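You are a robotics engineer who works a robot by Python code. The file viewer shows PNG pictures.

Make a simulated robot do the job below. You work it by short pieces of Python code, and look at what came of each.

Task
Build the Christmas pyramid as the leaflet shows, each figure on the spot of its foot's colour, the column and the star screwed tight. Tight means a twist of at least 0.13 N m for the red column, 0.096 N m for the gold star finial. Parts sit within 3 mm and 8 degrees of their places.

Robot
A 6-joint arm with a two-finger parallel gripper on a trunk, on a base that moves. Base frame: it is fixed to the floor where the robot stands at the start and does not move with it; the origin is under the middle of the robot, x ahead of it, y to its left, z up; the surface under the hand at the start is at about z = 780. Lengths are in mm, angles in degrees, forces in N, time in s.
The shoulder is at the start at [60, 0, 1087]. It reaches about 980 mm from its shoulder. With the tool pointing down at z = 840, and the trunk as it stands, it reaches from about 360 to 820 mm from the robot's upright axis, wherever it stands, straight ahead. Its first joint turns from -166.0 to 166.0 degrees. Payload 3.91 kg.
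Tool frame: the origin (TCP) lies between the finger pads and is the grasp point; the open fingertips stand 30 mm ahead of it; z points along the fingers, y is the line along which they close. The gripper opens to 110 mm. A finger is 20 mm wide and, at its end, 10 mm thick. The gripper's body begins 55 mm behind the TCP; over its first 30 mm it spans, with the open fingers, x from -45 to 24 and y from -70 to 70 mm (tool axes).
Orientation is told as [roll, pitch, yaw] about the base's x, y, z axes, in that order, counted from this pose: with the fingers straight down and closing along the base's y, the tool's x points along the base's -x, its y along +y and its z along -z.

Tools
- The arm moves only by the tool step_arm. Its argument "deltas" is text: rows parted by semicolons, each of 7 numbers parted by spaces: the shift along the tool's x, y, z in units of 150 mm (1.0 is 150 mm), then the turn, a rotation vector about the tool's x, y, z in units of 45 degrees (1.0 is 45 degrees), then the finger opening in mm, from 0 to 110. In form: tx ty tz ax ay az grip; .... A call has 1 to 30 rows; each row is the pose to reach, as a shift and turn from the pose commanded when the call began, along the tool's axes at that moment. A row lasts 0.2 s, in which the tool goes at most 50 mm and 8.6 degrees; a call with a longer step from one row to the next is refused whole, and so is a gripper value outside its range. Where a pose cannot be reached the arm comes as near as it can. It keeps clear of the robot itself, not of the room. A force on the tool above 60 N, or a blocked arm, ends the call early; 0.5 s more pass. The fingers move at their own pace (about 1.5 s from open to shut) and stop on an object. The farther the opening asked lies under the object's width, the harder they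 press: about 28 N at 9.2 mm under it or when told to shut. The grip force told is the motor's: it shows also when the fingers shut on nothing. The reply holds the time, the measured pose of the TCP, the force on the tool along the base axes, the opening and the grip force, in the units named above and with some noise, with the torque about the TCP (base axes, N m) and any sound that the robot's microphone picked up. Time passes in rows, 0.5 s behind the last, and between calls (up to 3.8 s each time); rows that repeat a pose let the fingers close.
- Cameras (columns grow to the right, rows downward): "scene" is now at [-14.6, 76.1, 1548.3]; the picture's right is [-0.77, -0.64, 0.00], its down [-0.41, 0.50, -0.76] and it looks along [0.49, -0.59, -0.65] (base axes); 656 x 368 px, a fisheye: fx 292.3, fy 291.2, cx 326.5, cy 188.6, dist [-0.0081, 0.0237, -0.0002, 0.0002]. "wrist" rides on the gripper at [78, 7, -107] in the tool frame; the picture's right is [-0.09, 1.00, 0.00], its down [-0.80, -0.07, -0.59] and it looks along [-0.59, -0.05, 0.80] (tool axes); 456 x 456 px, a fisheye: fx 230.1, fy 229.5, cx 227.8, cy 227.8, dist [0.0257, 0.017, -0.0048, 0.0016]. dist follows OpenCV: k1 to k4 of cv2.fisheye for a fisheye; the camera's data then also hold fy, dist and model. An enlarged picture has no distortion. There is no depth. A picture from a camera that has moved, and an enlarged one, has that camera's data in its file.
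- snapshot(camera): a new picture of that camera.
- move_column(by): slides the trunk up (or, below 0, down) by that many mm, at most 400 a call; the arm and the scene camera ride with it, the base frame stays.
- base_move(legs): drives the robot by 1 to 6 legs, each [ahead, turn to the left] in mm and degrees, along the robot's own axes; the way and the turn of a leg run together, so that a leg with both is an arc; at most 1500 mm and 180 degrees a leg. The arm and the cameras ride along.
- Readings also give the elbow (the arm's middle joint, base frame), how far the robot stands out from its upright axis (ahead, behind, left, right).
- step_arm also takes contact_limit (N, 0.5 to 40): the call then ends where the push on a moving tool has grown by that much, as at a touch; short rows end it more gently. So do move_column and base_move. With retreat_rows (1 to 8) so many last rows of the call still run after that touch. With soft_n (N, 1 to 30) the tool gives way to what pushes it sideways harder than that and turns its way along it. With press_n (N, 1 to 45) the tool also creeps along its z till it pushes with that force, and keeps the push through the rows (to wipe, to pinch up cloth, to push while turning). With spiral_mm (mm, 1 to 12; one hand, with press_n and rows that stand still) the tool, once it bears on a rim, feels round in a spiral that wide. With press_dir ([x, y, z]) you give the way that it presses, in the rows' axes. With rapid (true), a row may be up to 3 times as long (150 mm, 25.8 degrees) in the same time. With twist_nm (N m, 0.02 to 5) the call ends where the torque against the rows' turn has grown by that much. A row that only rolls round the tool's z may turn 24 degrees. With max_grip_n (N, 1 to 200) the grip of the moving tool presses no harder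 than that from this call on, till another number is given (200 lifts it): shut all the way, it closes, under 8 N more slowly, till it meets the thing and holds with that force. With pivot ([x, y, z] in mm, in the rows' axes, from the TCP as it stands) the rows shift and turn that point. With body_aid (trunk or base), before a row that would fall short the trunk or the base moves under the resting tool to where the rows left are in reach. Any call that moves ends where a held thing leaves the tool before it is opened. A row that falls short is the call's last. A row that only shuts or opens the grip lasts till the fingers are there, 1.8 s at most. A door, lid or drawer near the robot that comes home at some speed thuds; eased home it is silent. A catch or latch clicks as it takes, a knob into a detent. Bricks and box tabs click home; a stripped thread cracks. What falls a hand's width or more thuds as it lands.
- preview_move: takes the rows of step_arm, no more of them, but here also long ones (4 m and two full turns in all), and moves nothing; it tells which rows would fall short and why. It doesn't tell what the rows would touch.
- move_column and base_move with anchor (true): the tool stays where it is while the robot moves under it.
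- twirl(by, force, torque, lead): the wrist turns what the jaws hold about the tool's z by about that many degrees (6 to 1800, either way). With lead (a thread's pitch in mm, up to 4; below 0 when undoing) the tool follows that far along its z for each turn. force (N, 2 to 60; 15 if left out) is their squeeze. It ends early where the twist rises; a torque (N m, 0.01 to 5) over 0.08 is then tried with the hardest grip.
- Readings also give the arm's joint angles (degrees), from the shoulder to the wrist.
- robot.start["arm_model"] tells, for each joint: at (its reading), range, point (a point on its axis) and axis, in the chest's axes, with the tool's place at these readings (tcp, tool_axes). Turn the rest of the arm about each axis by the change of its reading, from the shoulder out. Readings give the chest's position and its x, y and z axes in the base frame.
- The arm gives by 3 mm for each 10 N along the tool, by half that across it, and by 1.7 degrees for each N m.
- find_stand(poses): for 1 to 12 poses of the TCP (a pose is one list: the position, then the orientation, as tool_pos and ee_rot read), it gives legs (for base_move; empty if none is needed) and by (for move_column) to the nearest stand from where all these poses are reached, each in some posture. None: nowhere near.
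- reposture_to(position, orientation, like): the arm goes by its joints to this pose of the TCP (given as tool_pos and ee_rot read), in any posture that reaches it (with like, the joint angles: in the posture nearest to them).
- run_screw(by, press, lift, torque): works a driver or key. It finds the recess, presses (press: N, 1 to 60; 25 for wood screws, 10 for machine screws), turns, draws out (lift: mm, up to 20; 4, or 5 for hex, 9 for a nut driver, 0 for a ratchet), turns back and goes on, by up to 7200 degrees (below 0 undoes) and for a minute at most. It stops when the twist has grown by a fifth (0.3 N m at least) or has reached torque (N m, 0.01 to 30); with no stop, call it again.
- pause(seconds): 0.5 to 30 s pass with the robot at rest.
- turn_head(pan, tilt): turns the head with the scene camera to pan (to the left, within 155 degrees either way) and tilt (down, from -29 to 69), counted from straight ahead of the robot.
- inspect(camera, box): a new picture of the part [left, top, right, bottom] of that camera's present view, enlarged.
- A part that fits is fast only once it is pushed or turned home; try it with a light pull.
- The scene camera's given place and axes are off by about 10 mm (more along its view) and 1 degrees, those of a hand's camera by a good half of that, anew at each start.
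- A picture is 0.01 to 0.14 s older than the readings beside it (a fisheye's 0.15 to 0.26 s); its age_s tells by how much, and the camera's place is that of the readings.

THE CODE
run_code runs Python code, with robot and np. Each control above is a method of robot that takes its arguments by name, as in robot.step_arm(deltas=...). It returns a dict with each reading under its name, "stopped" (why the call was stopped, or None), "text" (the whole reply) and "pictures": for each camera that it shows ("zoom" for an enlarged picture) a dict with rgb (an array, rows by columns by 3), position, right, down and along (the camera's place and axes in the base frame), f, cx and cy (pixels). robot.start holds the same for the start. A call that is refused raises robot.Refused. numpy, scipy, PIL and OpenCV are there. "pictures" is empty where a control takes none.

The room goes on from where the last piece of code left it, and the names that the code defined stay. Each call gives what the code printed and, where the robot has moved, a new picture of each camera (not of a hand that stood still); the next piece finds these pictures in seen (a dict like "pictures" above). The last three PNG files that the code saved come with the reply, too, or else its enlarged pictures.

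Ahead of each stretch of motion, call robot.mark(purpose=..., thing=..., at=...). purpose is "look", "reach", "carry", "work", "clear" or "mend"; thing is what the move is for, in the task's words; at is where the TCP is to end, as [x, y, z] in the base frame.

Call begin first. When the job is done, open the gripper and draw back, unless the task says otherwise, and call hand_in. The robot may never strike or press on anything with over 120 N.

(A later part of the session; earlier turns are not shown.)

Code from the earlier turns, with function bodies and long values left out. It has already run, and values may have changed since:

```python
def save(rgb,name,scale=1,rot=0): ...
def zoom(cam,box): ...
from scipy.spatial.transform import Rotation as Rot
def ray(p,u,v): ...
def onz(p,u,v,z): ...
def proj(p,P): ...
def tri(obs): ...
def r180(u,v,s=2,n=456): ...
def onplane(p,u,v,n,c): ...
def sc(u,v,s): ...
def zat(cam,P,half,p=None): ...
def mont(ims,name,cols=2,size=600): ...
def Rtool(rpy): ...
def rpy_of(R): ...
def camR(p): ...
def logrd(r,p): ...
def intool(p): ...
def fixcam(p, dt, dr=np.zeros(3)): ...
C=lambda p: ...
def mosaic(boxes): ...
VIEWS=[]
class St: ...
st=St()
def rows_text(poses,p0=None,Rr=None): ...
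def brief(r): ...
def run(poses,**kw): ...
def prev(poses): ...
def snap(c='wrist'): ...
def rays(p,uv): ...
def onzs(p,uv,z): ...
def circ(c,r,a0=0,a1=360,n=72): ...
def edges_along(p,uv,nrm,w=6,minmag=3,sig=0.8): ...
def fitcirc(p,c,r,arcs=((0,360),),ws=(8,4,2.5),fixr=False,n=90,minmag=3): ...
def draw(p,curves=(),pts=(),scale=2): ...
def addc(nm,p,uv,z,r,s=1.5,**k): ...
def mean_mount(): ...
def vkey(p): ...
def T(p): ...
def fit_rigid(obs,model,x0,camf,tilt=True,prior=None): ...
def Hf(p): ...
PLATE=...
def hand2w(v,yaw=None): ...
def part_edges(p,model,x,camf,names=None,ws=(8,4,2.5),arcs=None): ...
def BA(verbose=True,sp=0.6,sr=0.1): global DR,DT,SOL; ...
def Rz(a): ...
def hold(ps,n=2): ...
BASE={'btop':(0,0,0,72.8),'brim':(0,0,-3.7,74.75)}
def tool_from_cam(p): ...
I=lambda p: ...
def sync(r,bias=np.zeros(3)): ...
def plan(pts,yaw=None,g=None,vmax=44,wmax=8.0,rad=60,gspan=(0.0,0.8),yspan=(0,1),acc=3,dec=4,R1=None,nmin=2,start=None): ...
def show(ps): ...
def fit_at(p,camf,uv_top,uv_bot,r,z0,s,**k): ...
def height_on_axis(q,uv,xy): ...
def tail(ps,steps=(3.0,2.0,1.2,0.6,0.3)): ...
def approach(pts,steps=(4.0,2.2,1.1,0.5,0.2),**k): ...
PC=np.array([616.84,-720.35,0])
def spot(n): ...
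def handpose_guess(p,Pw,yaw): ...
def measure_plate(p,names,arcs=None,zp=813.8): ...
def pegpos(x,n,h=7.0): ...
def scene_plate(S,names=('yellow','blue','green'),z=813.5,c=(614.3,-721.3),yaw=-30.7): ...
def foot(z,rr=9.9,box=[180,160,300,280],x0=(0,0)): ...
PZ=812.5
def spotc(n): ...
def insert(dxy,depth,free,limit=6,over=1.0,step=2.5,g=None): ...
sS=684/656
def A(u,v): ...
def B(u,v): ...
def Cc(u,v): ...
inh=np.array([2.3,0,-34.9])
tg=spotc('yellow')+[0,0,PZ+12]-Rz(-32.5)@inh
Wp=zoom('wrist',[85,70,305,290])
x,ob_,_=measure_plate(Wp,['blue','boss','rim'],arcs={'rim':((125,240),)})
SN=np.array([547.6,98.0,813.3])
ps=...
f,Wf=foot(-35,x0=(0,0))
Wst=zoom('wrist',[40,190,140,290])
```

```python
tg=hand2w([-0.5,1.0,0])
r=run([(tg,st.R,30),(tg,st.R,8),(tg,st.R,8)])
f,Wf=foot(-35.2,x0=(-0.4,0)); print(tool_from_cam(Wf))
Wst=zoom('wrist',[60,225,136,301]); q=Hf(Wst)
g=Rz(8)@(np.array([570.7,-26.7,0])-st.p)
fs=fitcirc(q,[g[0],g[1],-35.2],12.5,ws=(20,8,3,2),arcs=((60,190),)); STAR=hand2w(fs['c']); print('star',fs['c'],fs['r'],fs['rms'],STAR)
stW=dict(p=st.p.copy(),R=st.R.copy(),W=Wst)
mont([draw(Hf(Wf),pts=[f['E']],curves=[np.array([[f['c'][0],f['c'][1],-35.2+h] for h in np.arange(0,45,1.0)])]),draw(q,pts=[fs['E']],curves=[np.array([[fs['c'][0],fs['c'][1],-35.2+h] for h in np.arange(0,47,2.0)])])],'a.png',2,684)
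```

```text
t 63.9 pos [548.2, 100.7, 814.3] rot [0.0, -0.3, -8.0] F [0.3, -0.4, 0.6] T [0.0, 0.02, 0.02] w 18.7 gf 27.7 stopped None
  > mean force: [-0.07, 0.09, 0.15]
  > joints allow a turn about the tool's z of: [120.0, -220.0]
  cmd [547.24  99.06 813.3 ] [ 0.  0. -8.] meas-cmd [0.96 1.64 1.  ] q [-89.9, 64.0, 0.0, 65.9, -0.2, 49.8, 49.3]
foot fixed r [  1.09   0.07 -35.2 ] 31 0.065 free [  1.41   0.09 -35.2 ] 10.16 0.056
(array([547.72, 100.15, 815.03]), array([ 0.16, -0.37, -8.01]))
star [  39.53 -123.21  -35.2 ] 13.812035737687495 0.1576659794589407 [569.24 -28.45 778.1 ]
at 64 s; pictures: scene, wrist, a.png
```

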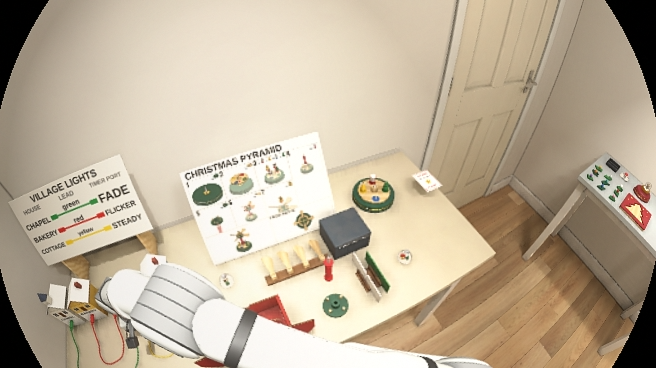

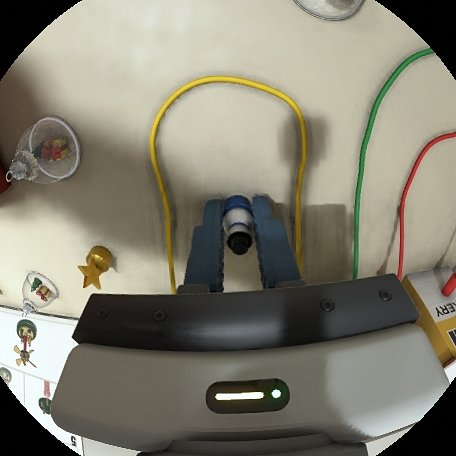

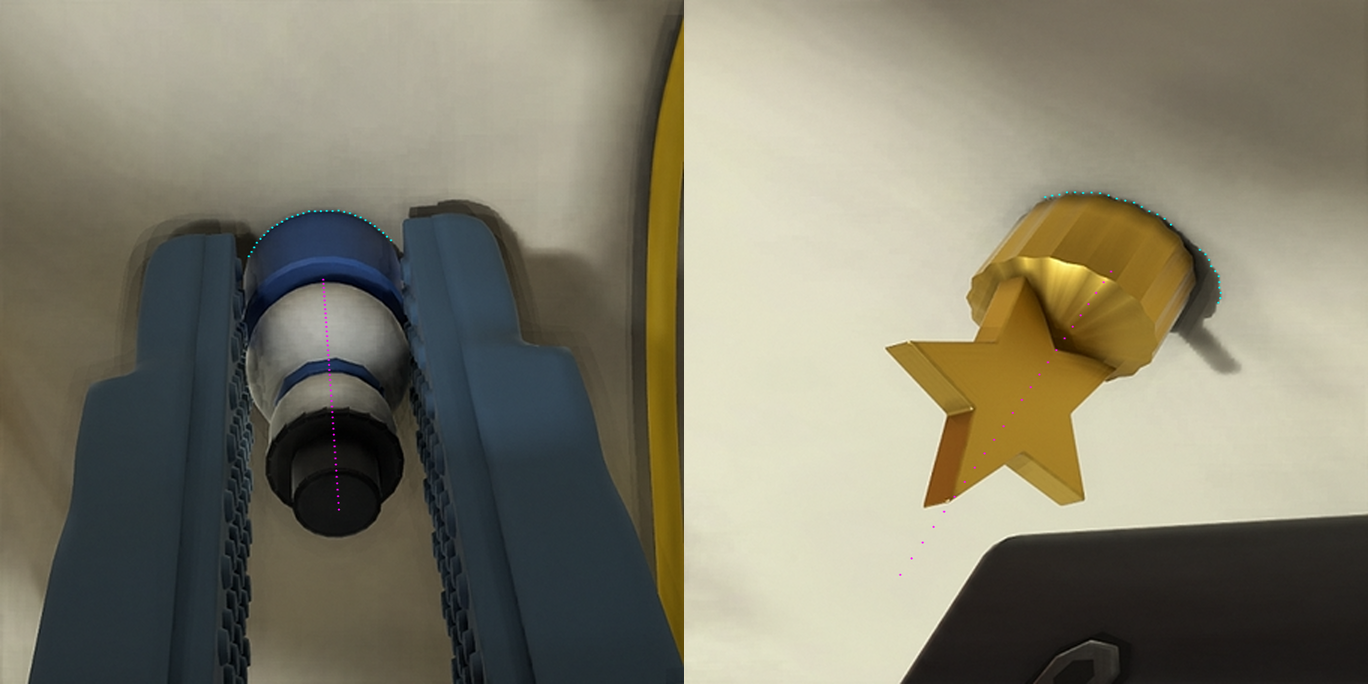

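```python
PYAW=-32.6
inh=np.array([0.9,0.05,-34.9])
tg=spotc('blue')+[0,0,PZ+12]-Rz(-33)@inh
ps=approach([[st.p[0],st.p[1],905],[tg[0],tg[1],900],tg],yaw=-33,yspan=(0.2,0.88),rad=[30,25],vmax=48)
prev(ps)
robot.mark(purpose='carry',thing='snowman figure',at=[float(tg[0]),float(tg[1]),847])
r=run(ps)
Wp=zoom('wrist',[150,120,330,300]); x,ob_,_=measure_plate(Wp,['blue','rim'],arcs={'blue':((110,250),),'rim':((80,160),(200,280))})
print('peg',pegpos(x,'blue'))
f,Wf=foot(-34.9,x0=(0.9,0))
mont([draw(Hf(Wp),pts=[o[2] for o in ob_]),draw(Hf(Wf),pts=[f['E']],curves=[np.array([[f['c'][0],f['c'][1],-34.9+h] for h in np.arange(0,45,1.0)])])],'a.png',2,684)
```

```text
27 rows: every row is in reach
t 69.5 pos [583.0, -697.0, 860.0] rot [0.2, -0.1, -33.3] F [-0.2, 0.3, -0.7] T [0.0, 0.0, -0.05] w 18.7 gf 28.7 stopped None
  > joints allow a turn about the tool's z of: [170.0, -170.0]
  cmd [ 581.42 -697.6   859.4 ] [  0.   0. -33.] meas-cmd [1.58 0.6  0.6 ] q [-16.5, 55.0, 0.0, 76.9, 0.1, 47.9, 0.9]
   blue [ -0.07  -0.79 -45.23] 13.21 35 0.038
   rim [ 39.19   0.06 -45.23] 55.04 39 0.067
plate in hand [ 41.02   0.07 -47.52   1.26  -0.05   0.41] 0.062
   no tilt [ 41.13   0.06 -47.45   1.25] 0.072
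   world [ 617.85 -720.45  811.69  -31.85]
peg [  1.08  -0.81 -40.23]
foot fixed r [  1.05  -0.03 -34.9 ] 31 0.042 free [  1.14  -0.03 -34.9 ] 9.98 0.039
at 69 s; pictures: scene, wrist, a.png
```

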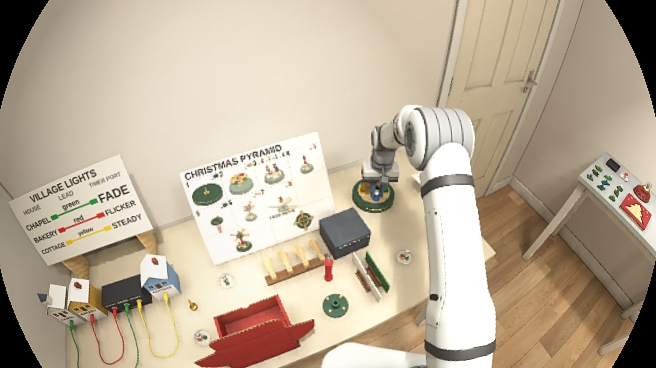

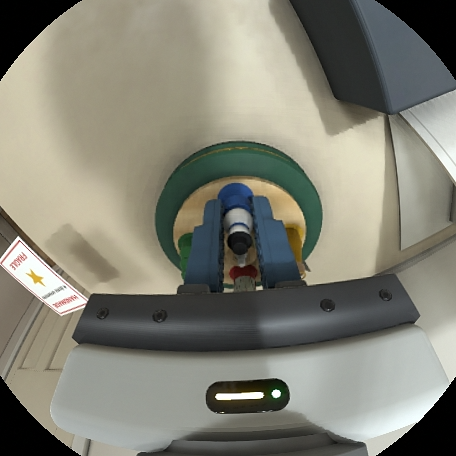

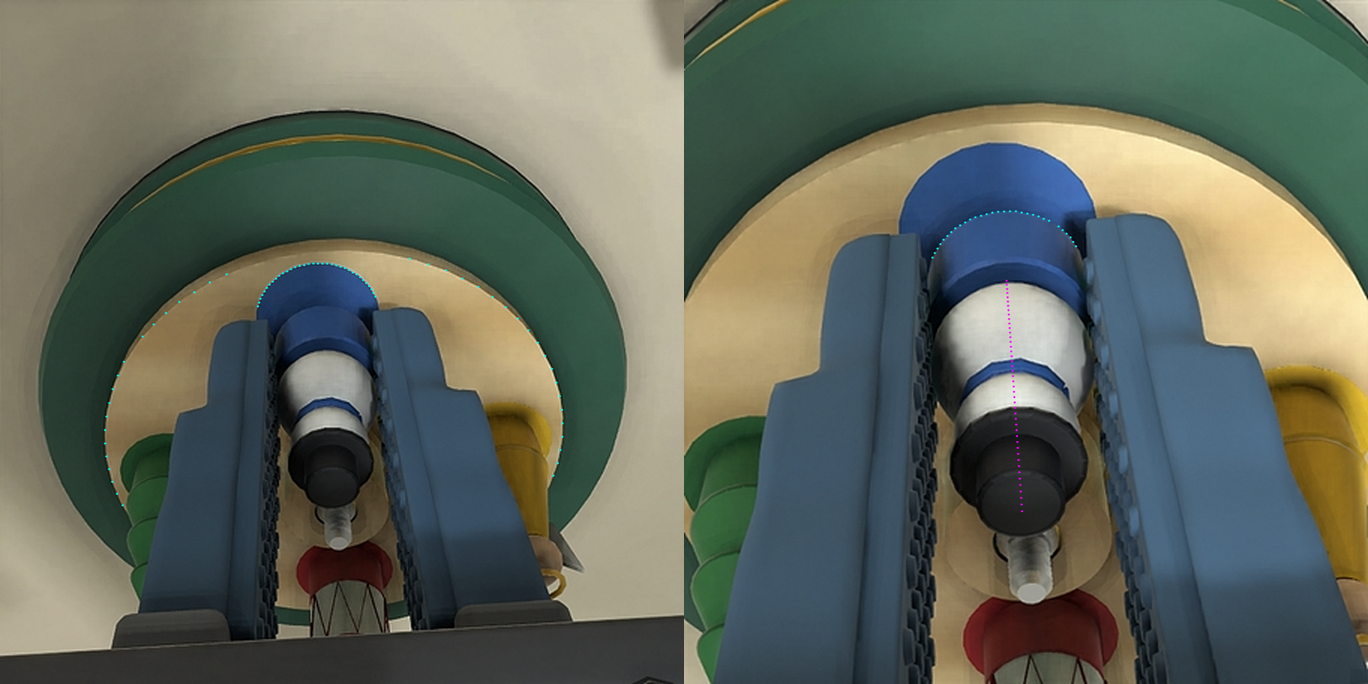

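```python
r=insert((0.05,-0.75),12.4,4.5,over=1.0)
Wp=zoom('wrist',[150,120,330,300]); x,ob_,_=measure_plate(Wp,['blue','rim'],arcs={'blue':((125,235),),'rim':((80,160),(200,280))},zp=812.5)
print('spot',pegpos(x,'blue',0))
Wf=zoom('wrist',[180,160,300,280])
mont([Wf,zoom('scene',[343,155,405,217])],'a.png',2,684)
```

```text
t 71.2 pos [581.7, -697.6, 848.3] rot [0.2, -0.2, -33.3] F [0.6, -0.8, 2.2] T [-0.04, -0.03, 0.01] w 18.7 gf 28.1 stopped None
  > joints allow a turn about the tool's z of: [170.0, -170.0]
  cmd [ 581.05 -698.26  846.  ] [  0.   0. -33.] meas-cmd [0.65 0.66 2.3 ] q [-16.4, 56.1, 0.0, 76.9, 0.1, 46.7, 0.8]
   blue [  0.63   0.32 -35.28] 13.37 27 0.043
   rim [ 40.38   1.5  -35.28] 55.74 40 0.077
plate in hand [ 40.65   1.51 -35.68   1.72  -0.07   0.44] 0.07
   no tilt [ 40.78   1.5  -35.6    1.71] 0.083
   world [ 616.48 -720.41  812.35  -31.47]
spot [  0.67   0.31 -35.37]
at 71 s; pictures: scene, wrist, a.png
```

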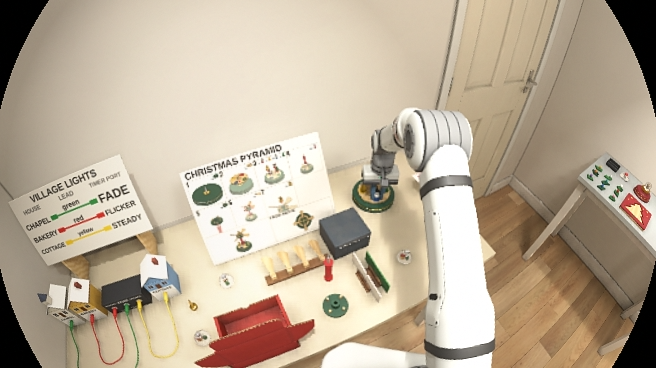

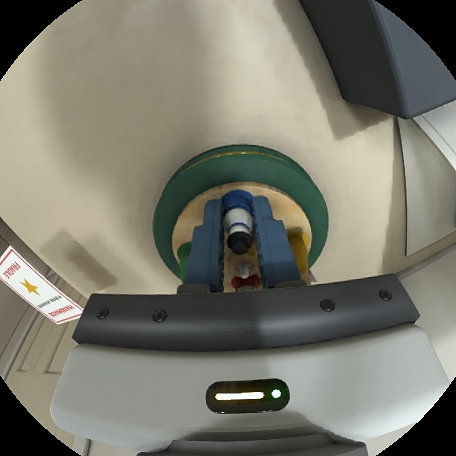

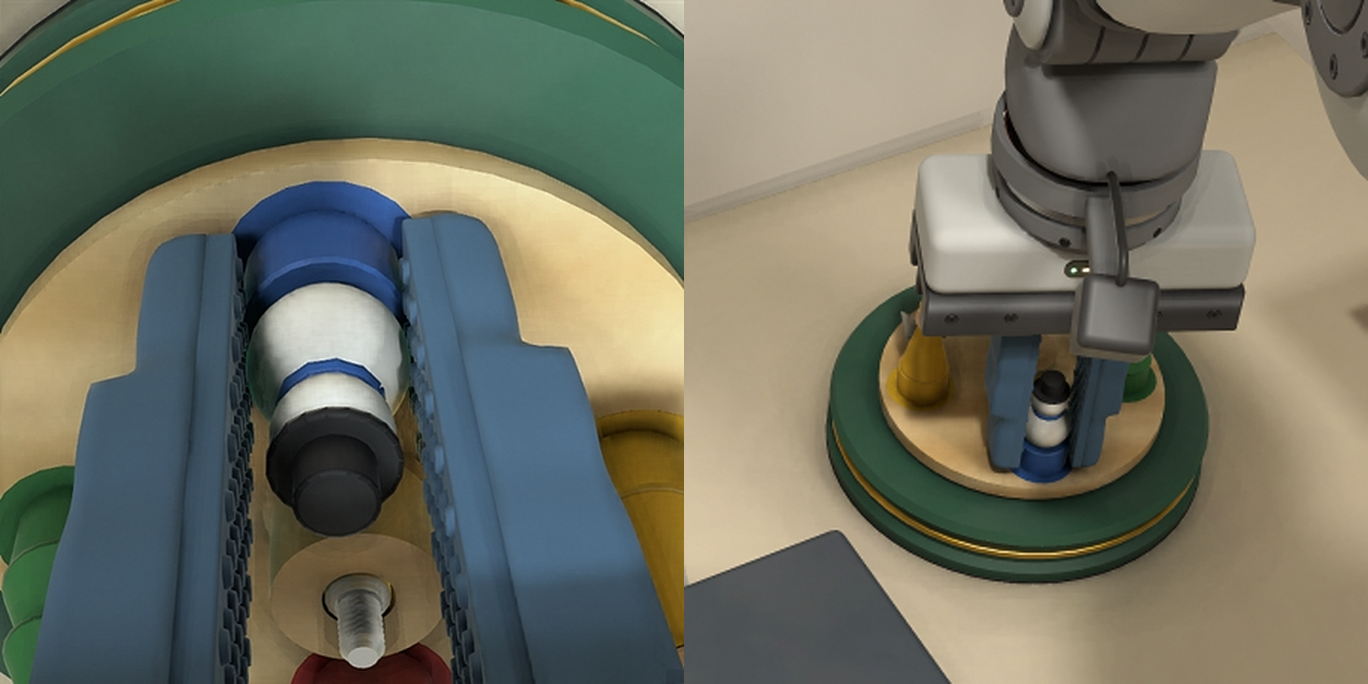

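```python
SC=zoom('scene',[310,250,346,286])
tl=VIEWS[0]['tiles']; print([ (i,proj(C(t),[448,-413,870]).round()) for i,t in enumerate(tl)])
t5=C(tl[5]); 
mont([SC,tl[5]],'a.png',2,684)
```

```text
[(0, array([570., 456.])), (1, array([369., 467.])), (2, array([ 54., 467.])), (3, array([-132.,  454.])), (4, array([643., 227.])), (5, array([398., 155.])), (6, array([  5., 154.])), (7, array([-223.,  226.])), (8, array([674., -61.])), (9, array([ 400., -196.])), (10, array([  -3., -196.])), (11, array([-259.,  -63.]))]
at 71 s; pictures: a.png
```

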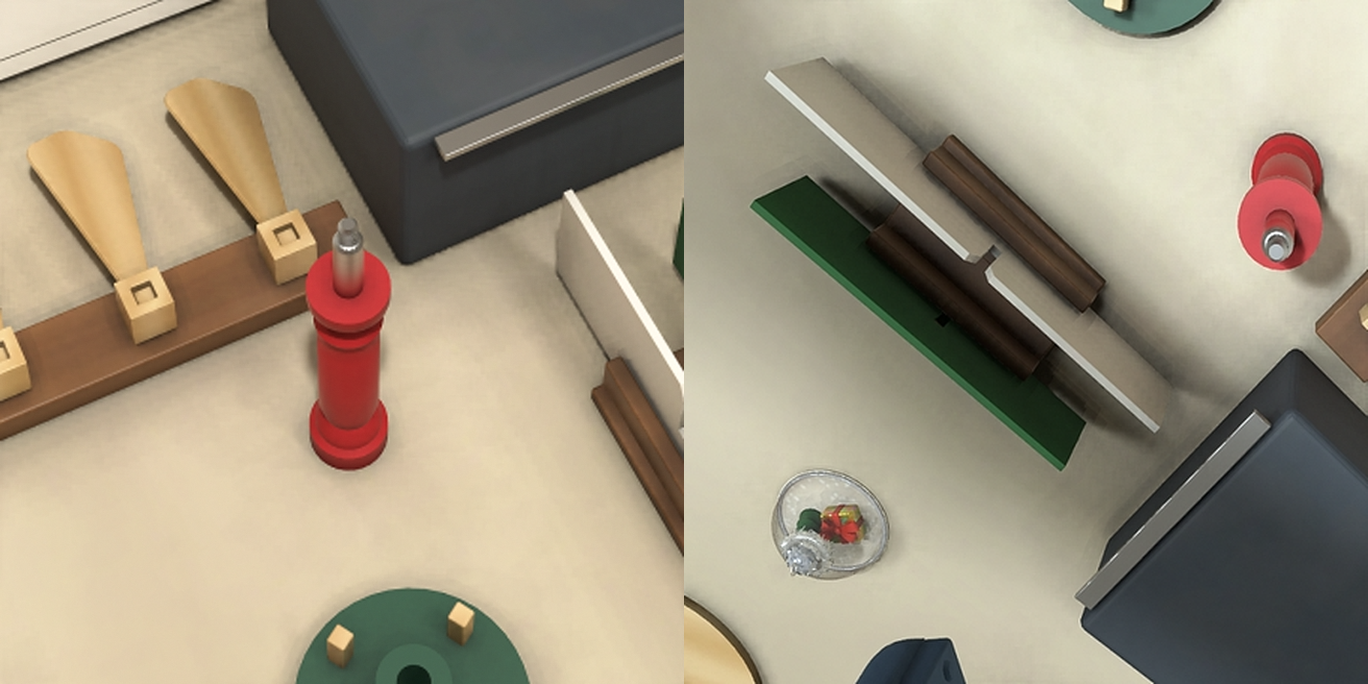

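```python
t5=SOL['cam'](tl[5])
f1=fitcirc(t5,onz(t5,*sc(1287-684,171,1.5),780),12.5,ws=(4,2),arcs=((50,210),)); print('v1 foot',f1['c'],f1['r'],f1['rms'])
print('cap',height_on_axis(t5,sc(1280-684,223,1.5),f1['c'][:2]),'tip',height_on_axis(t5,sc(1276-684,250,1.5),f1['c'][:2]))
f2=fitcirc(SC,onz(SC,*sc(349,436,sS),780),12.5,ws=(5,3,2),arcs=((70,220),)); print('scene foot',f2['c'],f2['r'],f2['rms'])
for nm,uv in [('cap',(348.5,285)),('shoulder',(347.5,238)),('tip',(347,224))]: print(nm,height_on_axis(SC,sc(*uv,sS),f2['c'][:2]))
zc_=height_on_axis(SC,sc(348.5,285,sS),f2['c'][:2])[2]
f3=fitcirc(SC,[*f2['c'][:2],zc_],12.5,ws=(4,2),arcs=((-110,-50),(10,70))); print('scene cap',f3['c'],f3['r'],f3['rms'])
f4=fitcirc(t5,onz(t5,*sc(1280-684,223,1.5),zc_),12.5,ws=(4,2),minmag=1.5); print('v1 cap',f4['c'],f4['r'],f4['rms'])
prof=[(0,12.5),(6,12.5),(zc_-780,12.5),(zc_-786,12.5)]
mont([draw(SC,curves=[circ([*f2['c'][:2],780+h],r_,n=40) for h,r_ in prof]),draw(t5,pts=[f1['E'],f4['E']])],'a.png',2,684)
```

```text
v1 foot [ 446.21 -410.98  780.  ] 12.444868767429288 0.05605019768786058
cap [ 446.3  -410.94  868.75] tip [ 446.21 -410.98  903.8 ]
scene foot [ 440.4  -414.34  780.  ] 12.389297815801358 0.041235682273124484
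cap [ 440.64 -413.99  872.06]
shoulder [ 440.89 -413.63  898.23]
tip [ 440.99 -413.48  905.77]
scene cap [ 440.63 -413.75  872.06] 12.424722807228074 0.08494384615814574
v1 cap [ 446.14 -410.85  872.06] 12.452740945906664 0.14797598648748367
at 71 s; pictures: a.png
```

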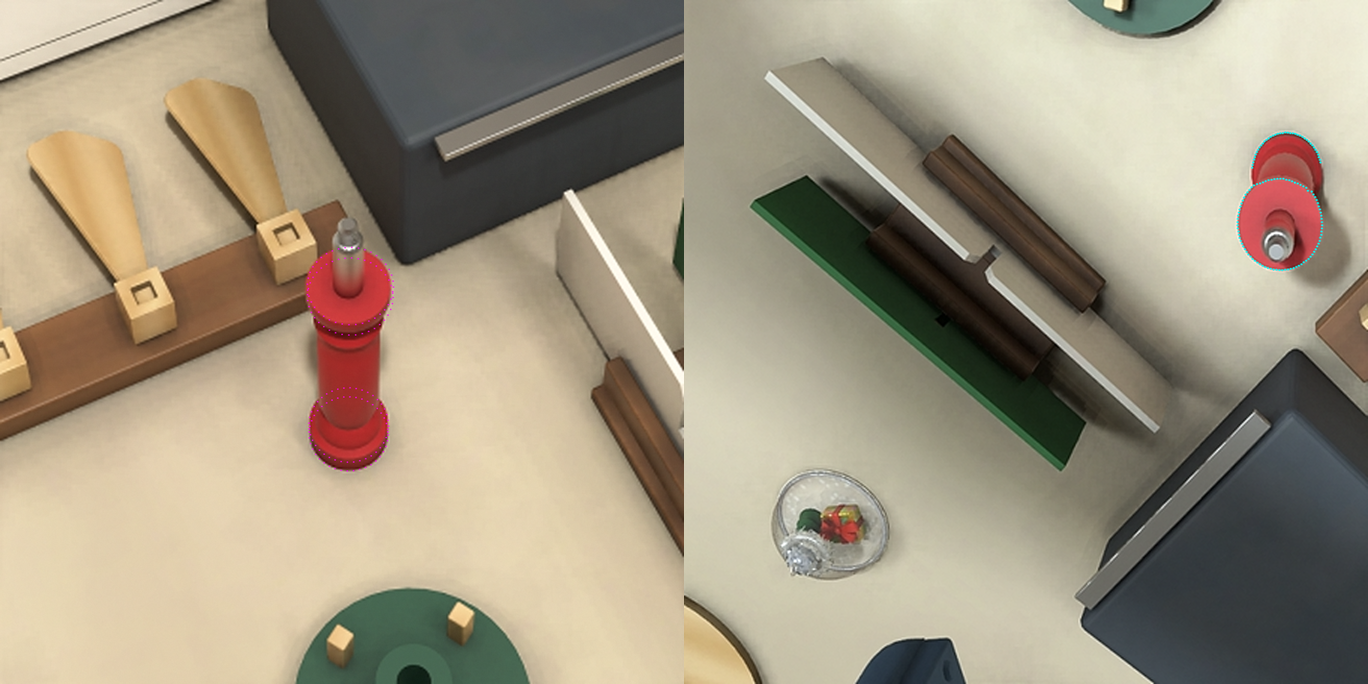

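```python
robot.mark(purpose='clear',thing='snowman figure',at=[581,-698,900])
r=run([(st.p+[0,0,0.6],st.R,30)])
COL=np.array([445.8,-411.0,879.0])
ps=approach([[st.p[0],st.p[1],925],[COL[0],COL[1],962],COL],yaw=40,g=40,gspan=(0.15,0.6),yspan=(0.1,0.88),rad=[30,25],vmax=45,steps=(4,2,1,0.4,0.15))
show(ps); prev(ps)
robot.mark(purpose='reach',thing='red column',at=COL.tolist())
r=run(ps)
Wc=zoom('wrist',[165,130,315,280]); print(tool_from_cam(Wc))
mont([Wc,zoom('scene',[343,155,405,217])],'a.png',2,684)
```

```text
t 72.0 pos [582.5, -697.0, 846.6] rot [0.0, -0.3, -33.2] F [-0.4, -1.0, -0.4] T [0.0, -0.03, -0.01] w 30.3 gf 0.0 stopped None
  > joints allow a turn about the tool's z of: [170.0, -170.0]
  cmd [ 581.05 -698.26  846.6 ] [  0.   0. -33.] meas-cmd [1.45 1.26 0.  ] q [-16.5, 56.2, 0.0, 77.0, 0.1, 46.5, 0.9]
    [ 581.05 -698.26  855.3 ] -33.0 30.0
    [ 581.05 -698.26  876.44] -33.0 30.0
    [ 580.05 -696.12  909.73] -29.3 30.0
    [ 567.46 -669.38  928.72] -21.6 31.6
    [ 551.68 -635.86  933.04] -13.8 33.4
    [ 535.89 -602.35  937.35] -6.1 35.3
    [ 520.11 -568.83  941.67] 1.6 37.1
    [ 504.33 -535.31  945.99] 9.3 38.9
    [ 488.55 -501.8   950.3 ] 17.0 40.0
    [ 472.77 -468.28  954.62] 24.7 40.0
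    [ 456.99 -434.77  958.94] 32.4 40.0
    [ 445.86 -411.13  940.43] 40.0 40.0
    [ 445.8  -411.    908.25] 40.0 40.0
    [ 445.8  -411.    891.41] 40.0 40.0
    [ 445.8  -411.    886.55] 40.0 40.0
    [ 445.8  -411.    882.55] 40.0 40.0
    [ 445.8  -411.    880.55] 40.0 40.0
    [ 445.8  -411.    879.55] 40.0 40.0
    [ 445.8  -411.    879.15] 40.0 40.0
    [ 445.8 -411.   879. ] 40.0 40.0
20 rows: every row is in reach
t 76.1 pos [446.7, -409.6, 881.3] rot [-0.2, -0.3, 40.2] F [0.7, -0.5, -0.2] T [-0.03, -0.03, -0.01] w 40.5 gf 0.2 stopped None
  > joints allow a turn about the tool's z of: [220.0, -120.0]
  cmd [ 445.8 -411.   879. ] [ 0.  0. 40.] meas-cmd [0.9 1.4 2.3] q [-40.4, 30.8, 0.0, 126.1, 0.4, 22.8, -48.8]
(array([ 445.6 , -410.41,  879.75]), array([-0.14, -0.29, 40.09]))
at 76 s; pictures: scene, wrist, a.png
```

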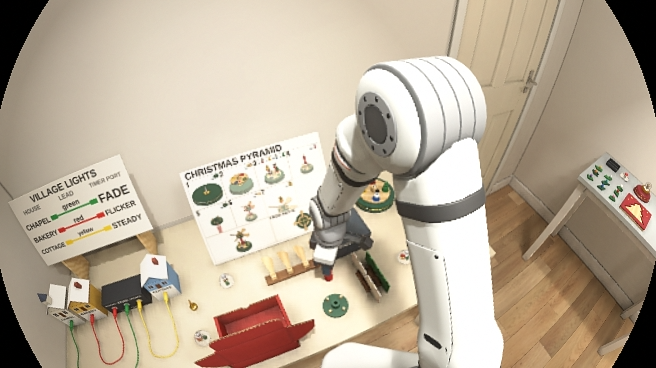

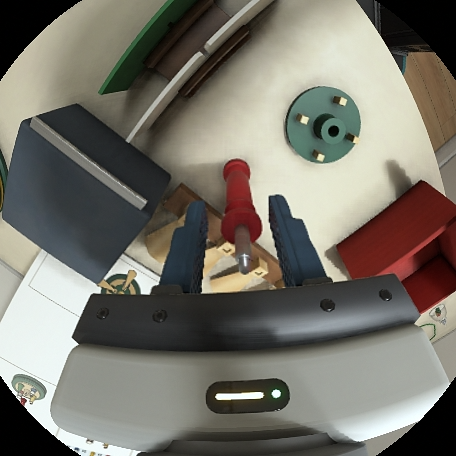

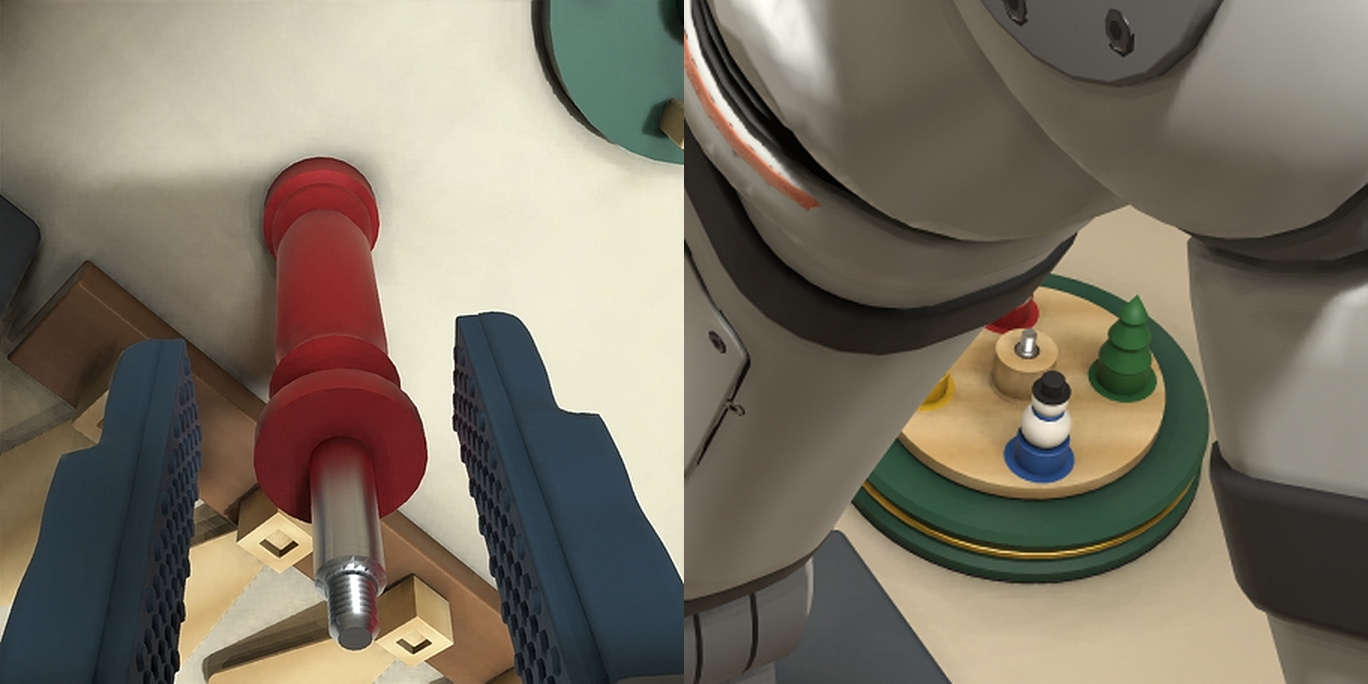

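```python
def col_measure(zc=-8.5,c0=(0,1.5),show=True):
    Wc=zoom('wrist',[200,195,280,275]); Wf=zoom('wrist',[198,135,274,211]); q=Hf(Wc)
    f=fitcirc(q,[*c0,zc],12.45,ws=(10,4,2),arcs=((25,335),),minmag=1.2); 
    xc,e=fit_rigid([('c',Wc,f['E'])],{'c':(0,0,0,12.45)},[*c0,zc,0],Hf,False,prior=lambda x:[x[3]]); print('cap',f['c'],round(f['r'],2),f['n'],round(f['rms'],3),'->',xc[:3])
    g=fitcirc(Hf(Wf),[xc[0],xc[1],xc[2]-92],12.45,ws=(12,4,2),arcs=((105,255),),fixr=True,minmag=1.2); print('foot',g['c'],g['n'],round(g['rms'],3))
    if show: mont([draw(q,pts=[f['E']]),draw(Hf(Wf),pts=[g['E']])],'a.png',2,684)
    return xc[:3],g['c'],Wc
cc,cf,Wc2=col_measure()
Wh=zoom('wrist',[275,78,371,174]); hubW=dict(p=st.p.copy(),R=st.R.copy(),W=Wh); save(Wh['rgb'],'b.png',2)
```

```text
cap [ 0.62  1.65 -8.5 ] 12.38 74 0.038 -> [ 1.02  1.66 -9.04]
foot [   0.59    1.7  -101.04] 37 0.033
at 76 s; pictures: a.png, b.png
```

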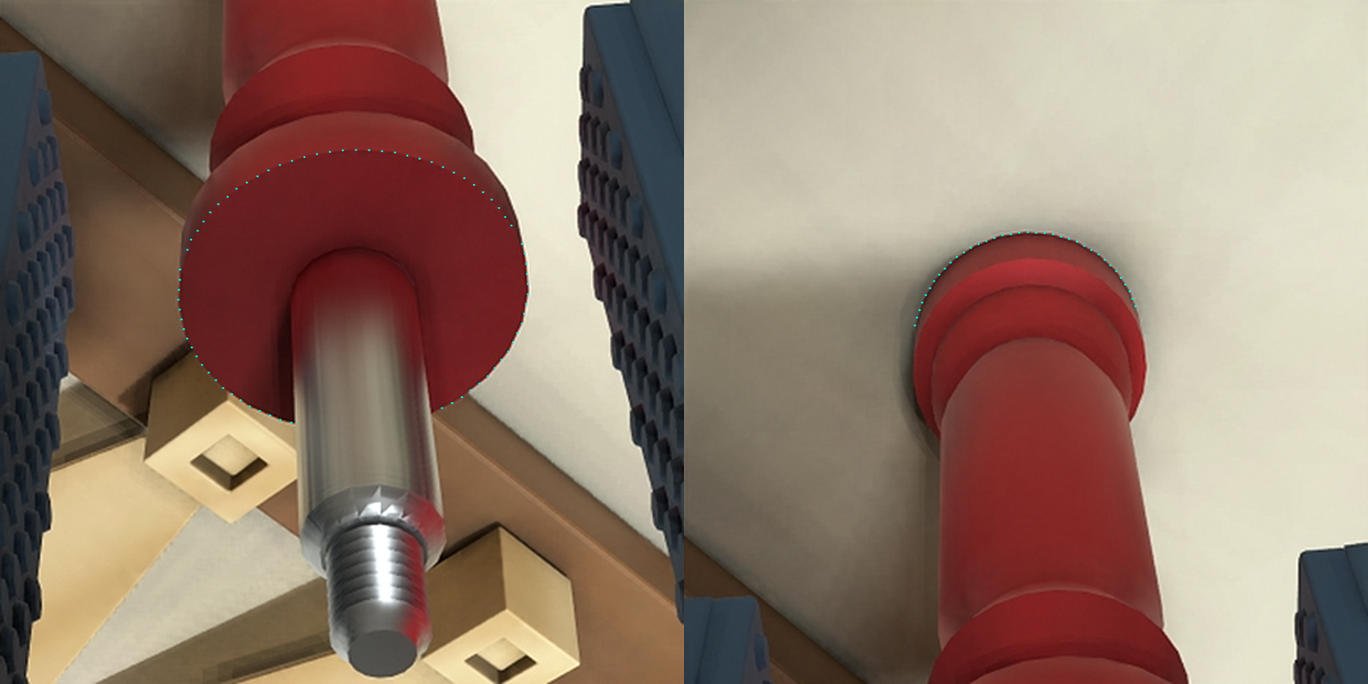

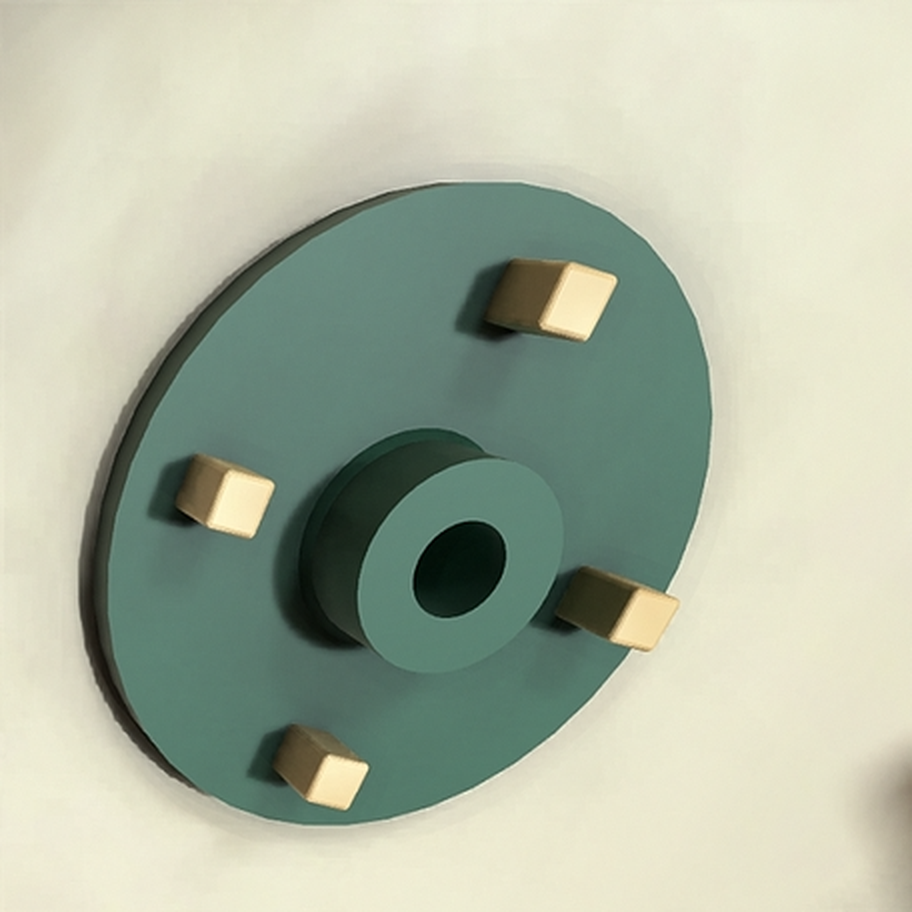

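```python
tg=hand2w([0.85,1.66,0])
r=run([(tg,st.R,36),(tg,st.R,30),(tg,st.R,10),(tg,st.R,10)])
cc,cf,Wc3=col_measure(-8.5,(0,0))
Wh=zoom('wrist',[275,78,371,174]); hubW=dict(p=st.p.copy(),R=st.R.copy(),W=Wh)
```

```text
t 77.4 pos [446.1, -409.2, 881.2] rot [-0.2, -0.2, 40.0] F [0.1, 0.1, 0.4] T [0.04, 0.01, 0.0] w 23.6 gf 28.4 stopped None
  > mean force: [0.3, -0.04, 0.19]
  > joints allow a turn about the tool's z of: [220.0, -120.0]
  cmd [ 445.38 -409.18  879.  ] [ 0.  0. 40.] meas-cmd [ 0.72 -0.02  2.2 ] q [-40.6, 30.7, 0.0, 126.2, 0.5, 22.9, -48.6]
cap [-0.43 -0.01 -8.5 ] 12.32 69 0.058 -> [ 0.39 -0.03 -9.62]
foot [  -0.15   -0.73 -101.62] 37 0.04
at 77 s; pictures: scene, wrist, a.png
```

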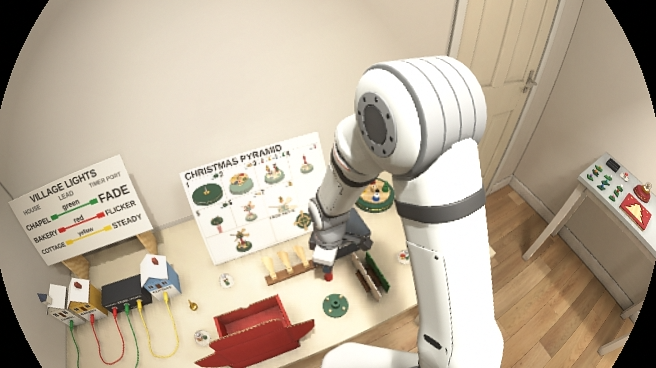

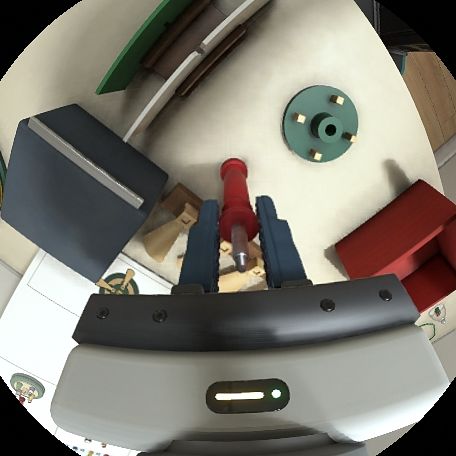

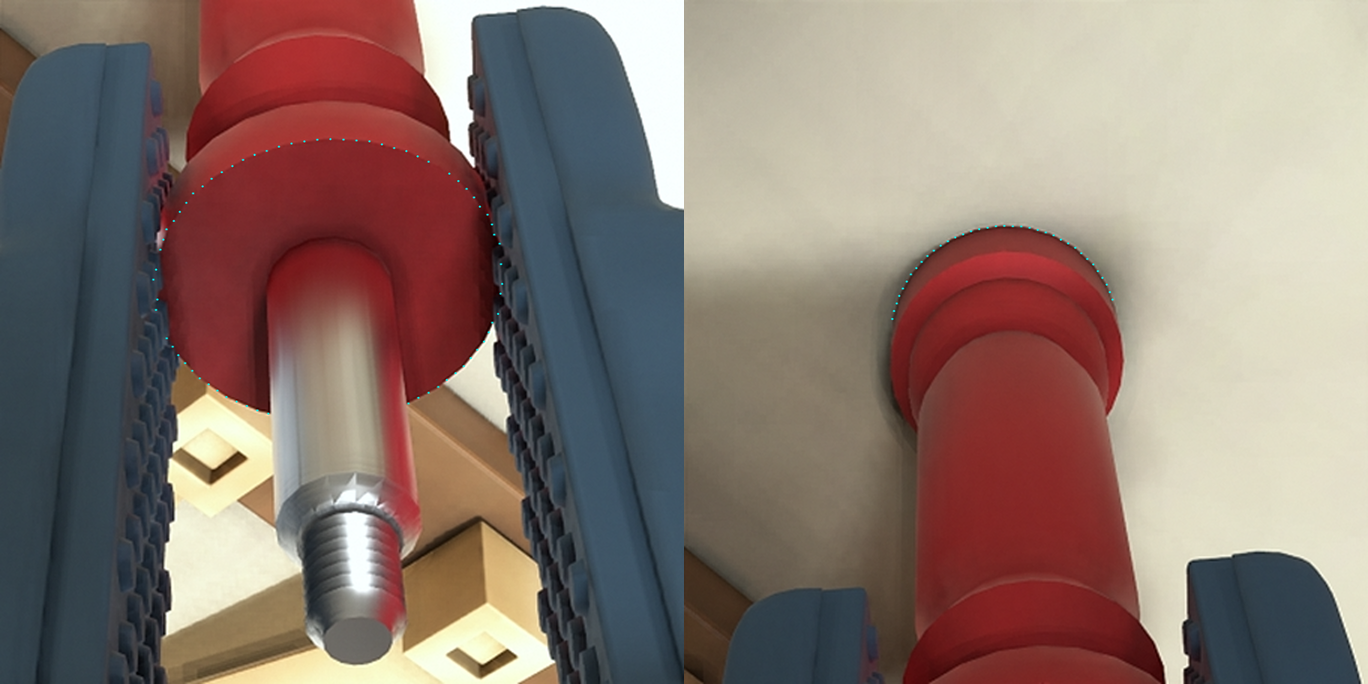

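```python
AXc=np.array([615.6,-719.7,0]); STUD=PZ+28.4
inh=np.array([-0.3,-0.7,-101.0])
tg=AXc+[0,0,STUD+4.5]-Rz(115)@inh
ps=approach([[st.p[0],st.p[1],988],[tg[0],tg[1],984],tg],yaw=115,yspan=(0.08,0.96),rad=[40,15],vmax=40)
show(ps); prev(ps)
robot.mark(purpose='carry',thing='red column',at=[float(tg[0]),float(tg[1]),941])
r=run(ps)
Wp=zoom('wrist',[135,70,335,270]); save(Wp['rgb'],'b.png',2); print(tool_from_cam(Wp))
save(zoom('scene',[343,145,405,207])['rgb'],'c.png',1.3)
cc,cf,Wc4=col_measure(-9,(0,0))
```

```text
[ 445.38 -409.18  888.06] 40.0 10.0
    [ 445.38 -409.18  910.06] 40.0 10.0
    [ 445.38 -409.18  945.  ] 45.1 10.0
    [ 451.44 -420.27  980.14] 52.1 10.0
    [ 469.3  -453.02  987.44] 59.1 10.0
    [ 487.9 -487.1  987. ] 66.2 10.0
    [ 506.5  -521.17  986.56] 73.2 10.0
    [ 525.09 -555.25  986.12] 80.2 10.0
    [ 543.69 -589.33  985.68] 87.2 10.0
    [ 562.28 -623.41  985.24] 94.2 10.0
    [ 580.88 -657.49  984.8 ] 101.3 10.0
    [ 599.48 -691.57  984.36] 108.3 10.0
    [ 614.16 -718.48  976.81] 114.3 10.0
    [ 614.84 -719.72  959.46] 115.0 10.0
    [ 614.84 -719.72  954.4 ] 115.0 10.0
    [ 614.84 -719.72  950.4 ] 115.0 10.0
    [ 614.84 -719.72  948.2 ] 115.0 10.0
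    [ 614.84 -719.72  947.1 ] 115.0 10.0
    [ 614.84 -719.72  946.6 ] 115.0 10.0
    [ 614.84 -719.72  946.4 ] 115.0 10.0
20 rows: every row is in reach
t 81.7 pos [616.8, -720.0, 947.1] rot [-0.4, 0.1, 114.7] F [-0.4, -0.3, -0.8] T [0.03, -0.01, 0.02] w 23.6 gf 27.8 stopped None
  > joints allow a turn about the tool's z of: [320.0, -20.0]
  cmd [ 614.84 -719.72  946.4 ] [  0.   0. 115.] meas-cmd [ 1.96 -0.28  0.7 ] q [-16.3, 53.7, 0.0, 64.4, 0.3, 61.6, -147.3]
(array([ 615.85, -719.61,  945.61]), array([ -0.41,   0.06, 114.85]))
cap [-0.04 -0.   -9.  ] 12.38 73 0.053 -> [ 0.45 -0.01 -9.66]
foot [  -0.12   -0.69 -101.66] 36 0.032
at 82 s; pictures: scene, wrist, b.png, c.png, a.png
```

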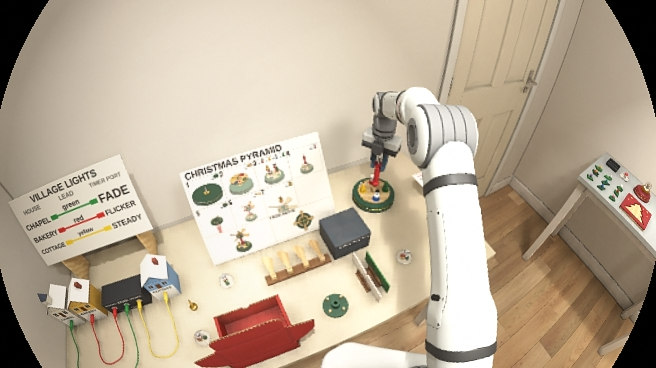

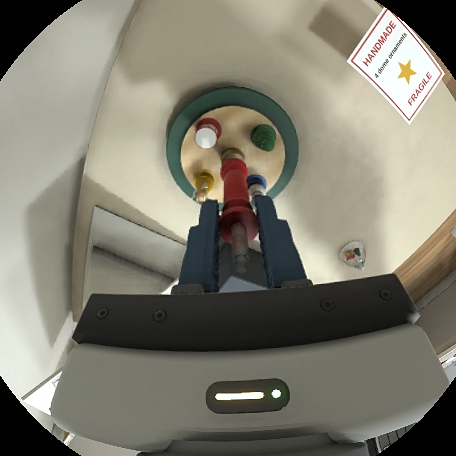

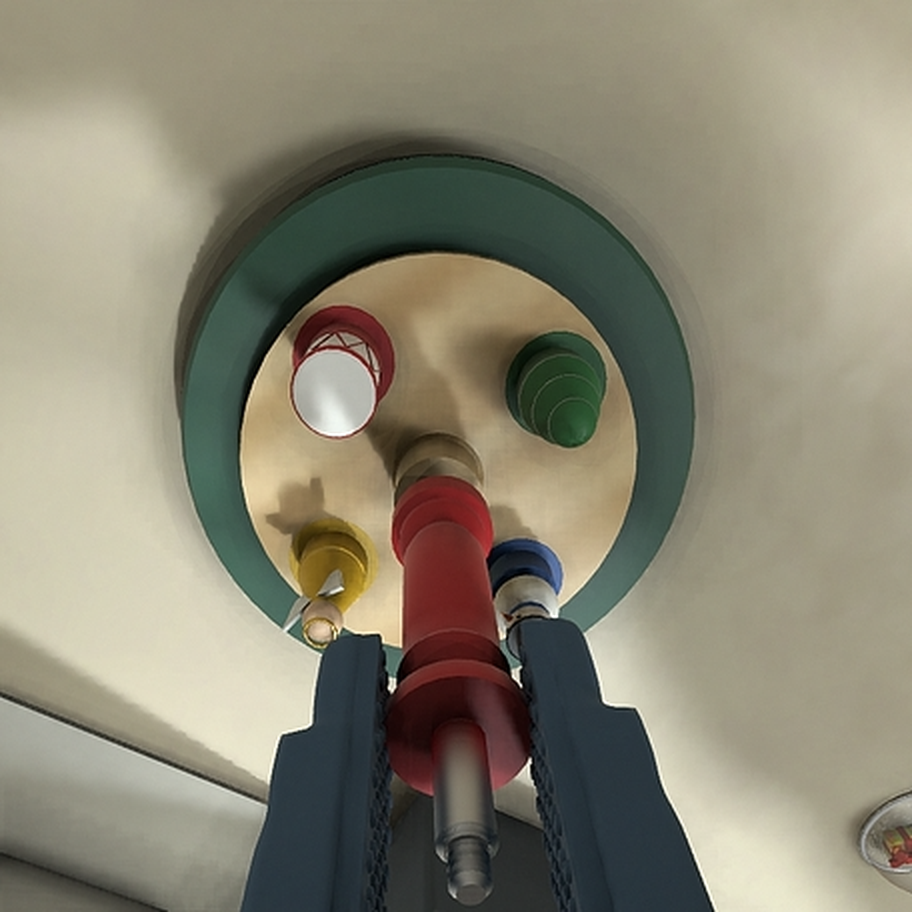

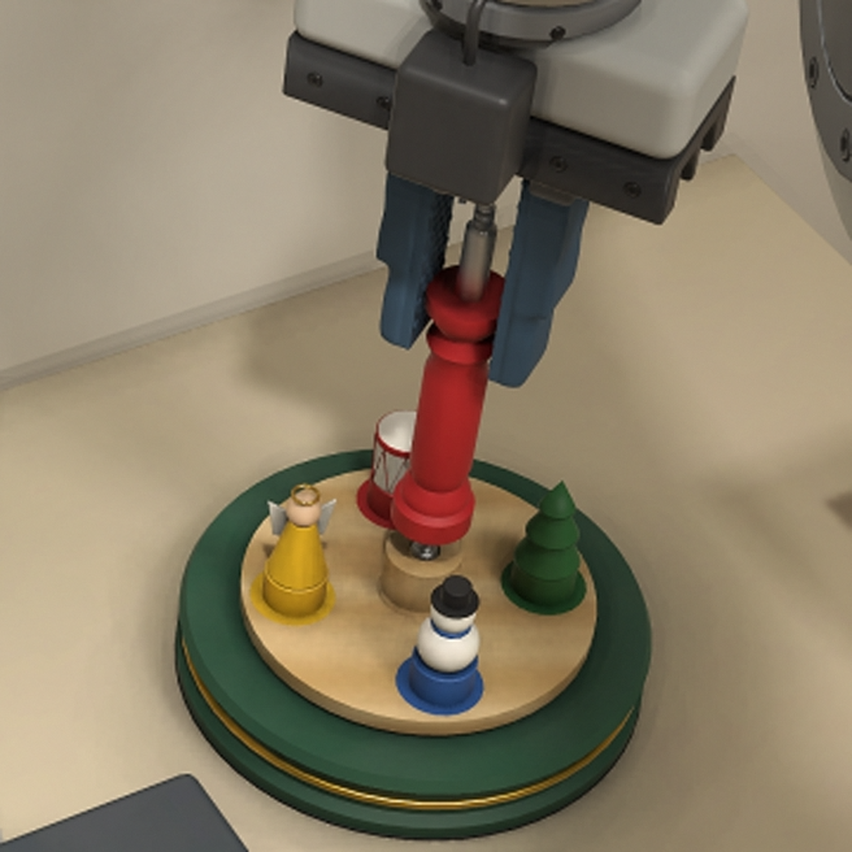

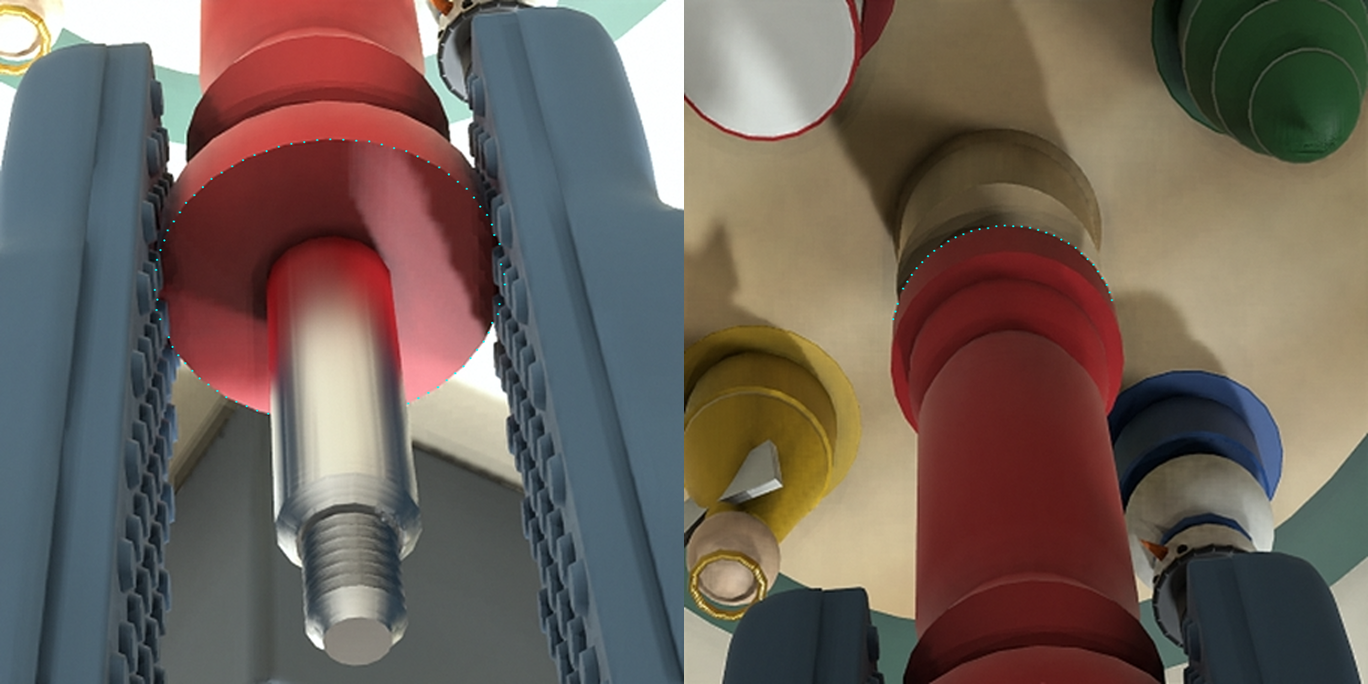

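```python
PYAW=-31.8
Wp=zoom('wrist',[158,76,308,226])
g=handpose_guess(Wp,[PC[0],PC[1],813.3],PYAW); print(g)
q=Hf(Wp)
fr=fitcirc(q,g[:3],55.9,ws=(8,3,2),arcs=((60,300),),n=150); print('plate rim',fr['c'],fr['r'],fr['n'],fr['rms'])
fo=fitcirc(q,g[:3]-[0,0,11.5],74.75,ws=(8,3,2),arcs=((35,110),(250,325)),n=150); print('base rim',fo['c'],fo['r'],fo['n'],fo['rms'])
fi=fitcirc(q,[*fo['c'][:2],g[2]-8],fo['r']-1.9,ws=(2,1.5),arcs=((120,240),),n=150,minmag=0.8,fixr=True); print('base top',fi['c'],fi['r'],fi['n'],fi['rms'])
obp=[('rim',Wp,fr['E'])]; obb=[('brim',Wp,fo['E']),('btop',Wp,fi['E'])]
pr=lambda x:[x[3]]
xp,e=fit_rigid(obp,PLATE,[*g[:3],0],Hf,False,prior=pr); print('plate',xp,e)
xb,e=fit_rigid(obb,BASE,[*g[:3],0],Hf,False,prior=pr); print('base',xb,e)
xpw,e=fit_rigid(obp,PLATE,[616,-720,813,0],C,False,prior=pr); xbw,e=fit_rigid(obb,BASE,[616,-720,805,0],C,False,prior=pr)
tp,rp=tool_from_cam(Wp); fw_=tp+Rot.from_euler('xyz',rp,degrees=True).as_matrix()@np.array([-0.3,-0.7,-101.2]); print('world plate',xpw,'base',xbw,'foot',fw_)
Sx=zoom('scene',[356,172,392,208])
fs=fitcirc(Sx,[614.9,-721.6,fw_[2]],12.45,ws=(10,4,2),arcs=((75,220),),fixr=True); print('scene foot',fs['c'],fs['rms'])
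fb_=fitcirc(Sx,[614.9,-721.6,831.3],11.95,ws=(6,3,2),arcs=((60,130),(215,250)),fixr=True,minmag=1); print('scene boss',fb_['c'],fb_['rms'])
mont([draw(q,pts=[fr['E'],fo['E'],fi['E']]),draw(Sx,pts=[fs['E'],fb_['E']])],'a.png',2,684)
```

```text
[  -1.08   -0.59 -132.31 -146.65]
plate rim [  -1.32   -0.87 -132.31] 55.353552173883614 100 0.08073337599738478
base rim [  -1.42   -0.81 -143.81] 74.00024710555759 57 0.09159362561437008
base top [  -1.56   -0.95 -140.31] 72.10024710555759 50 0.04387381263964696
plate [  -0.54   -0.88 -134.61    0.  ] 0.08112920566957274
base [  -0.78   -0.86 -142.47    0.  ] 0.09118581659959618
world plate [ 617.89 -719.42  811.02   -0.  ] base [ 618.11 -719.6   803.13    0.  ] foot [ 617.32 -719.38  844.42]
scene foot [ 614.93 -722.3   844.42] 0.07703388519827609
scene boss [ 613.95 -720.89  831.3 ] 0.10139363090249413
at 82 s; pictures: a.png
```

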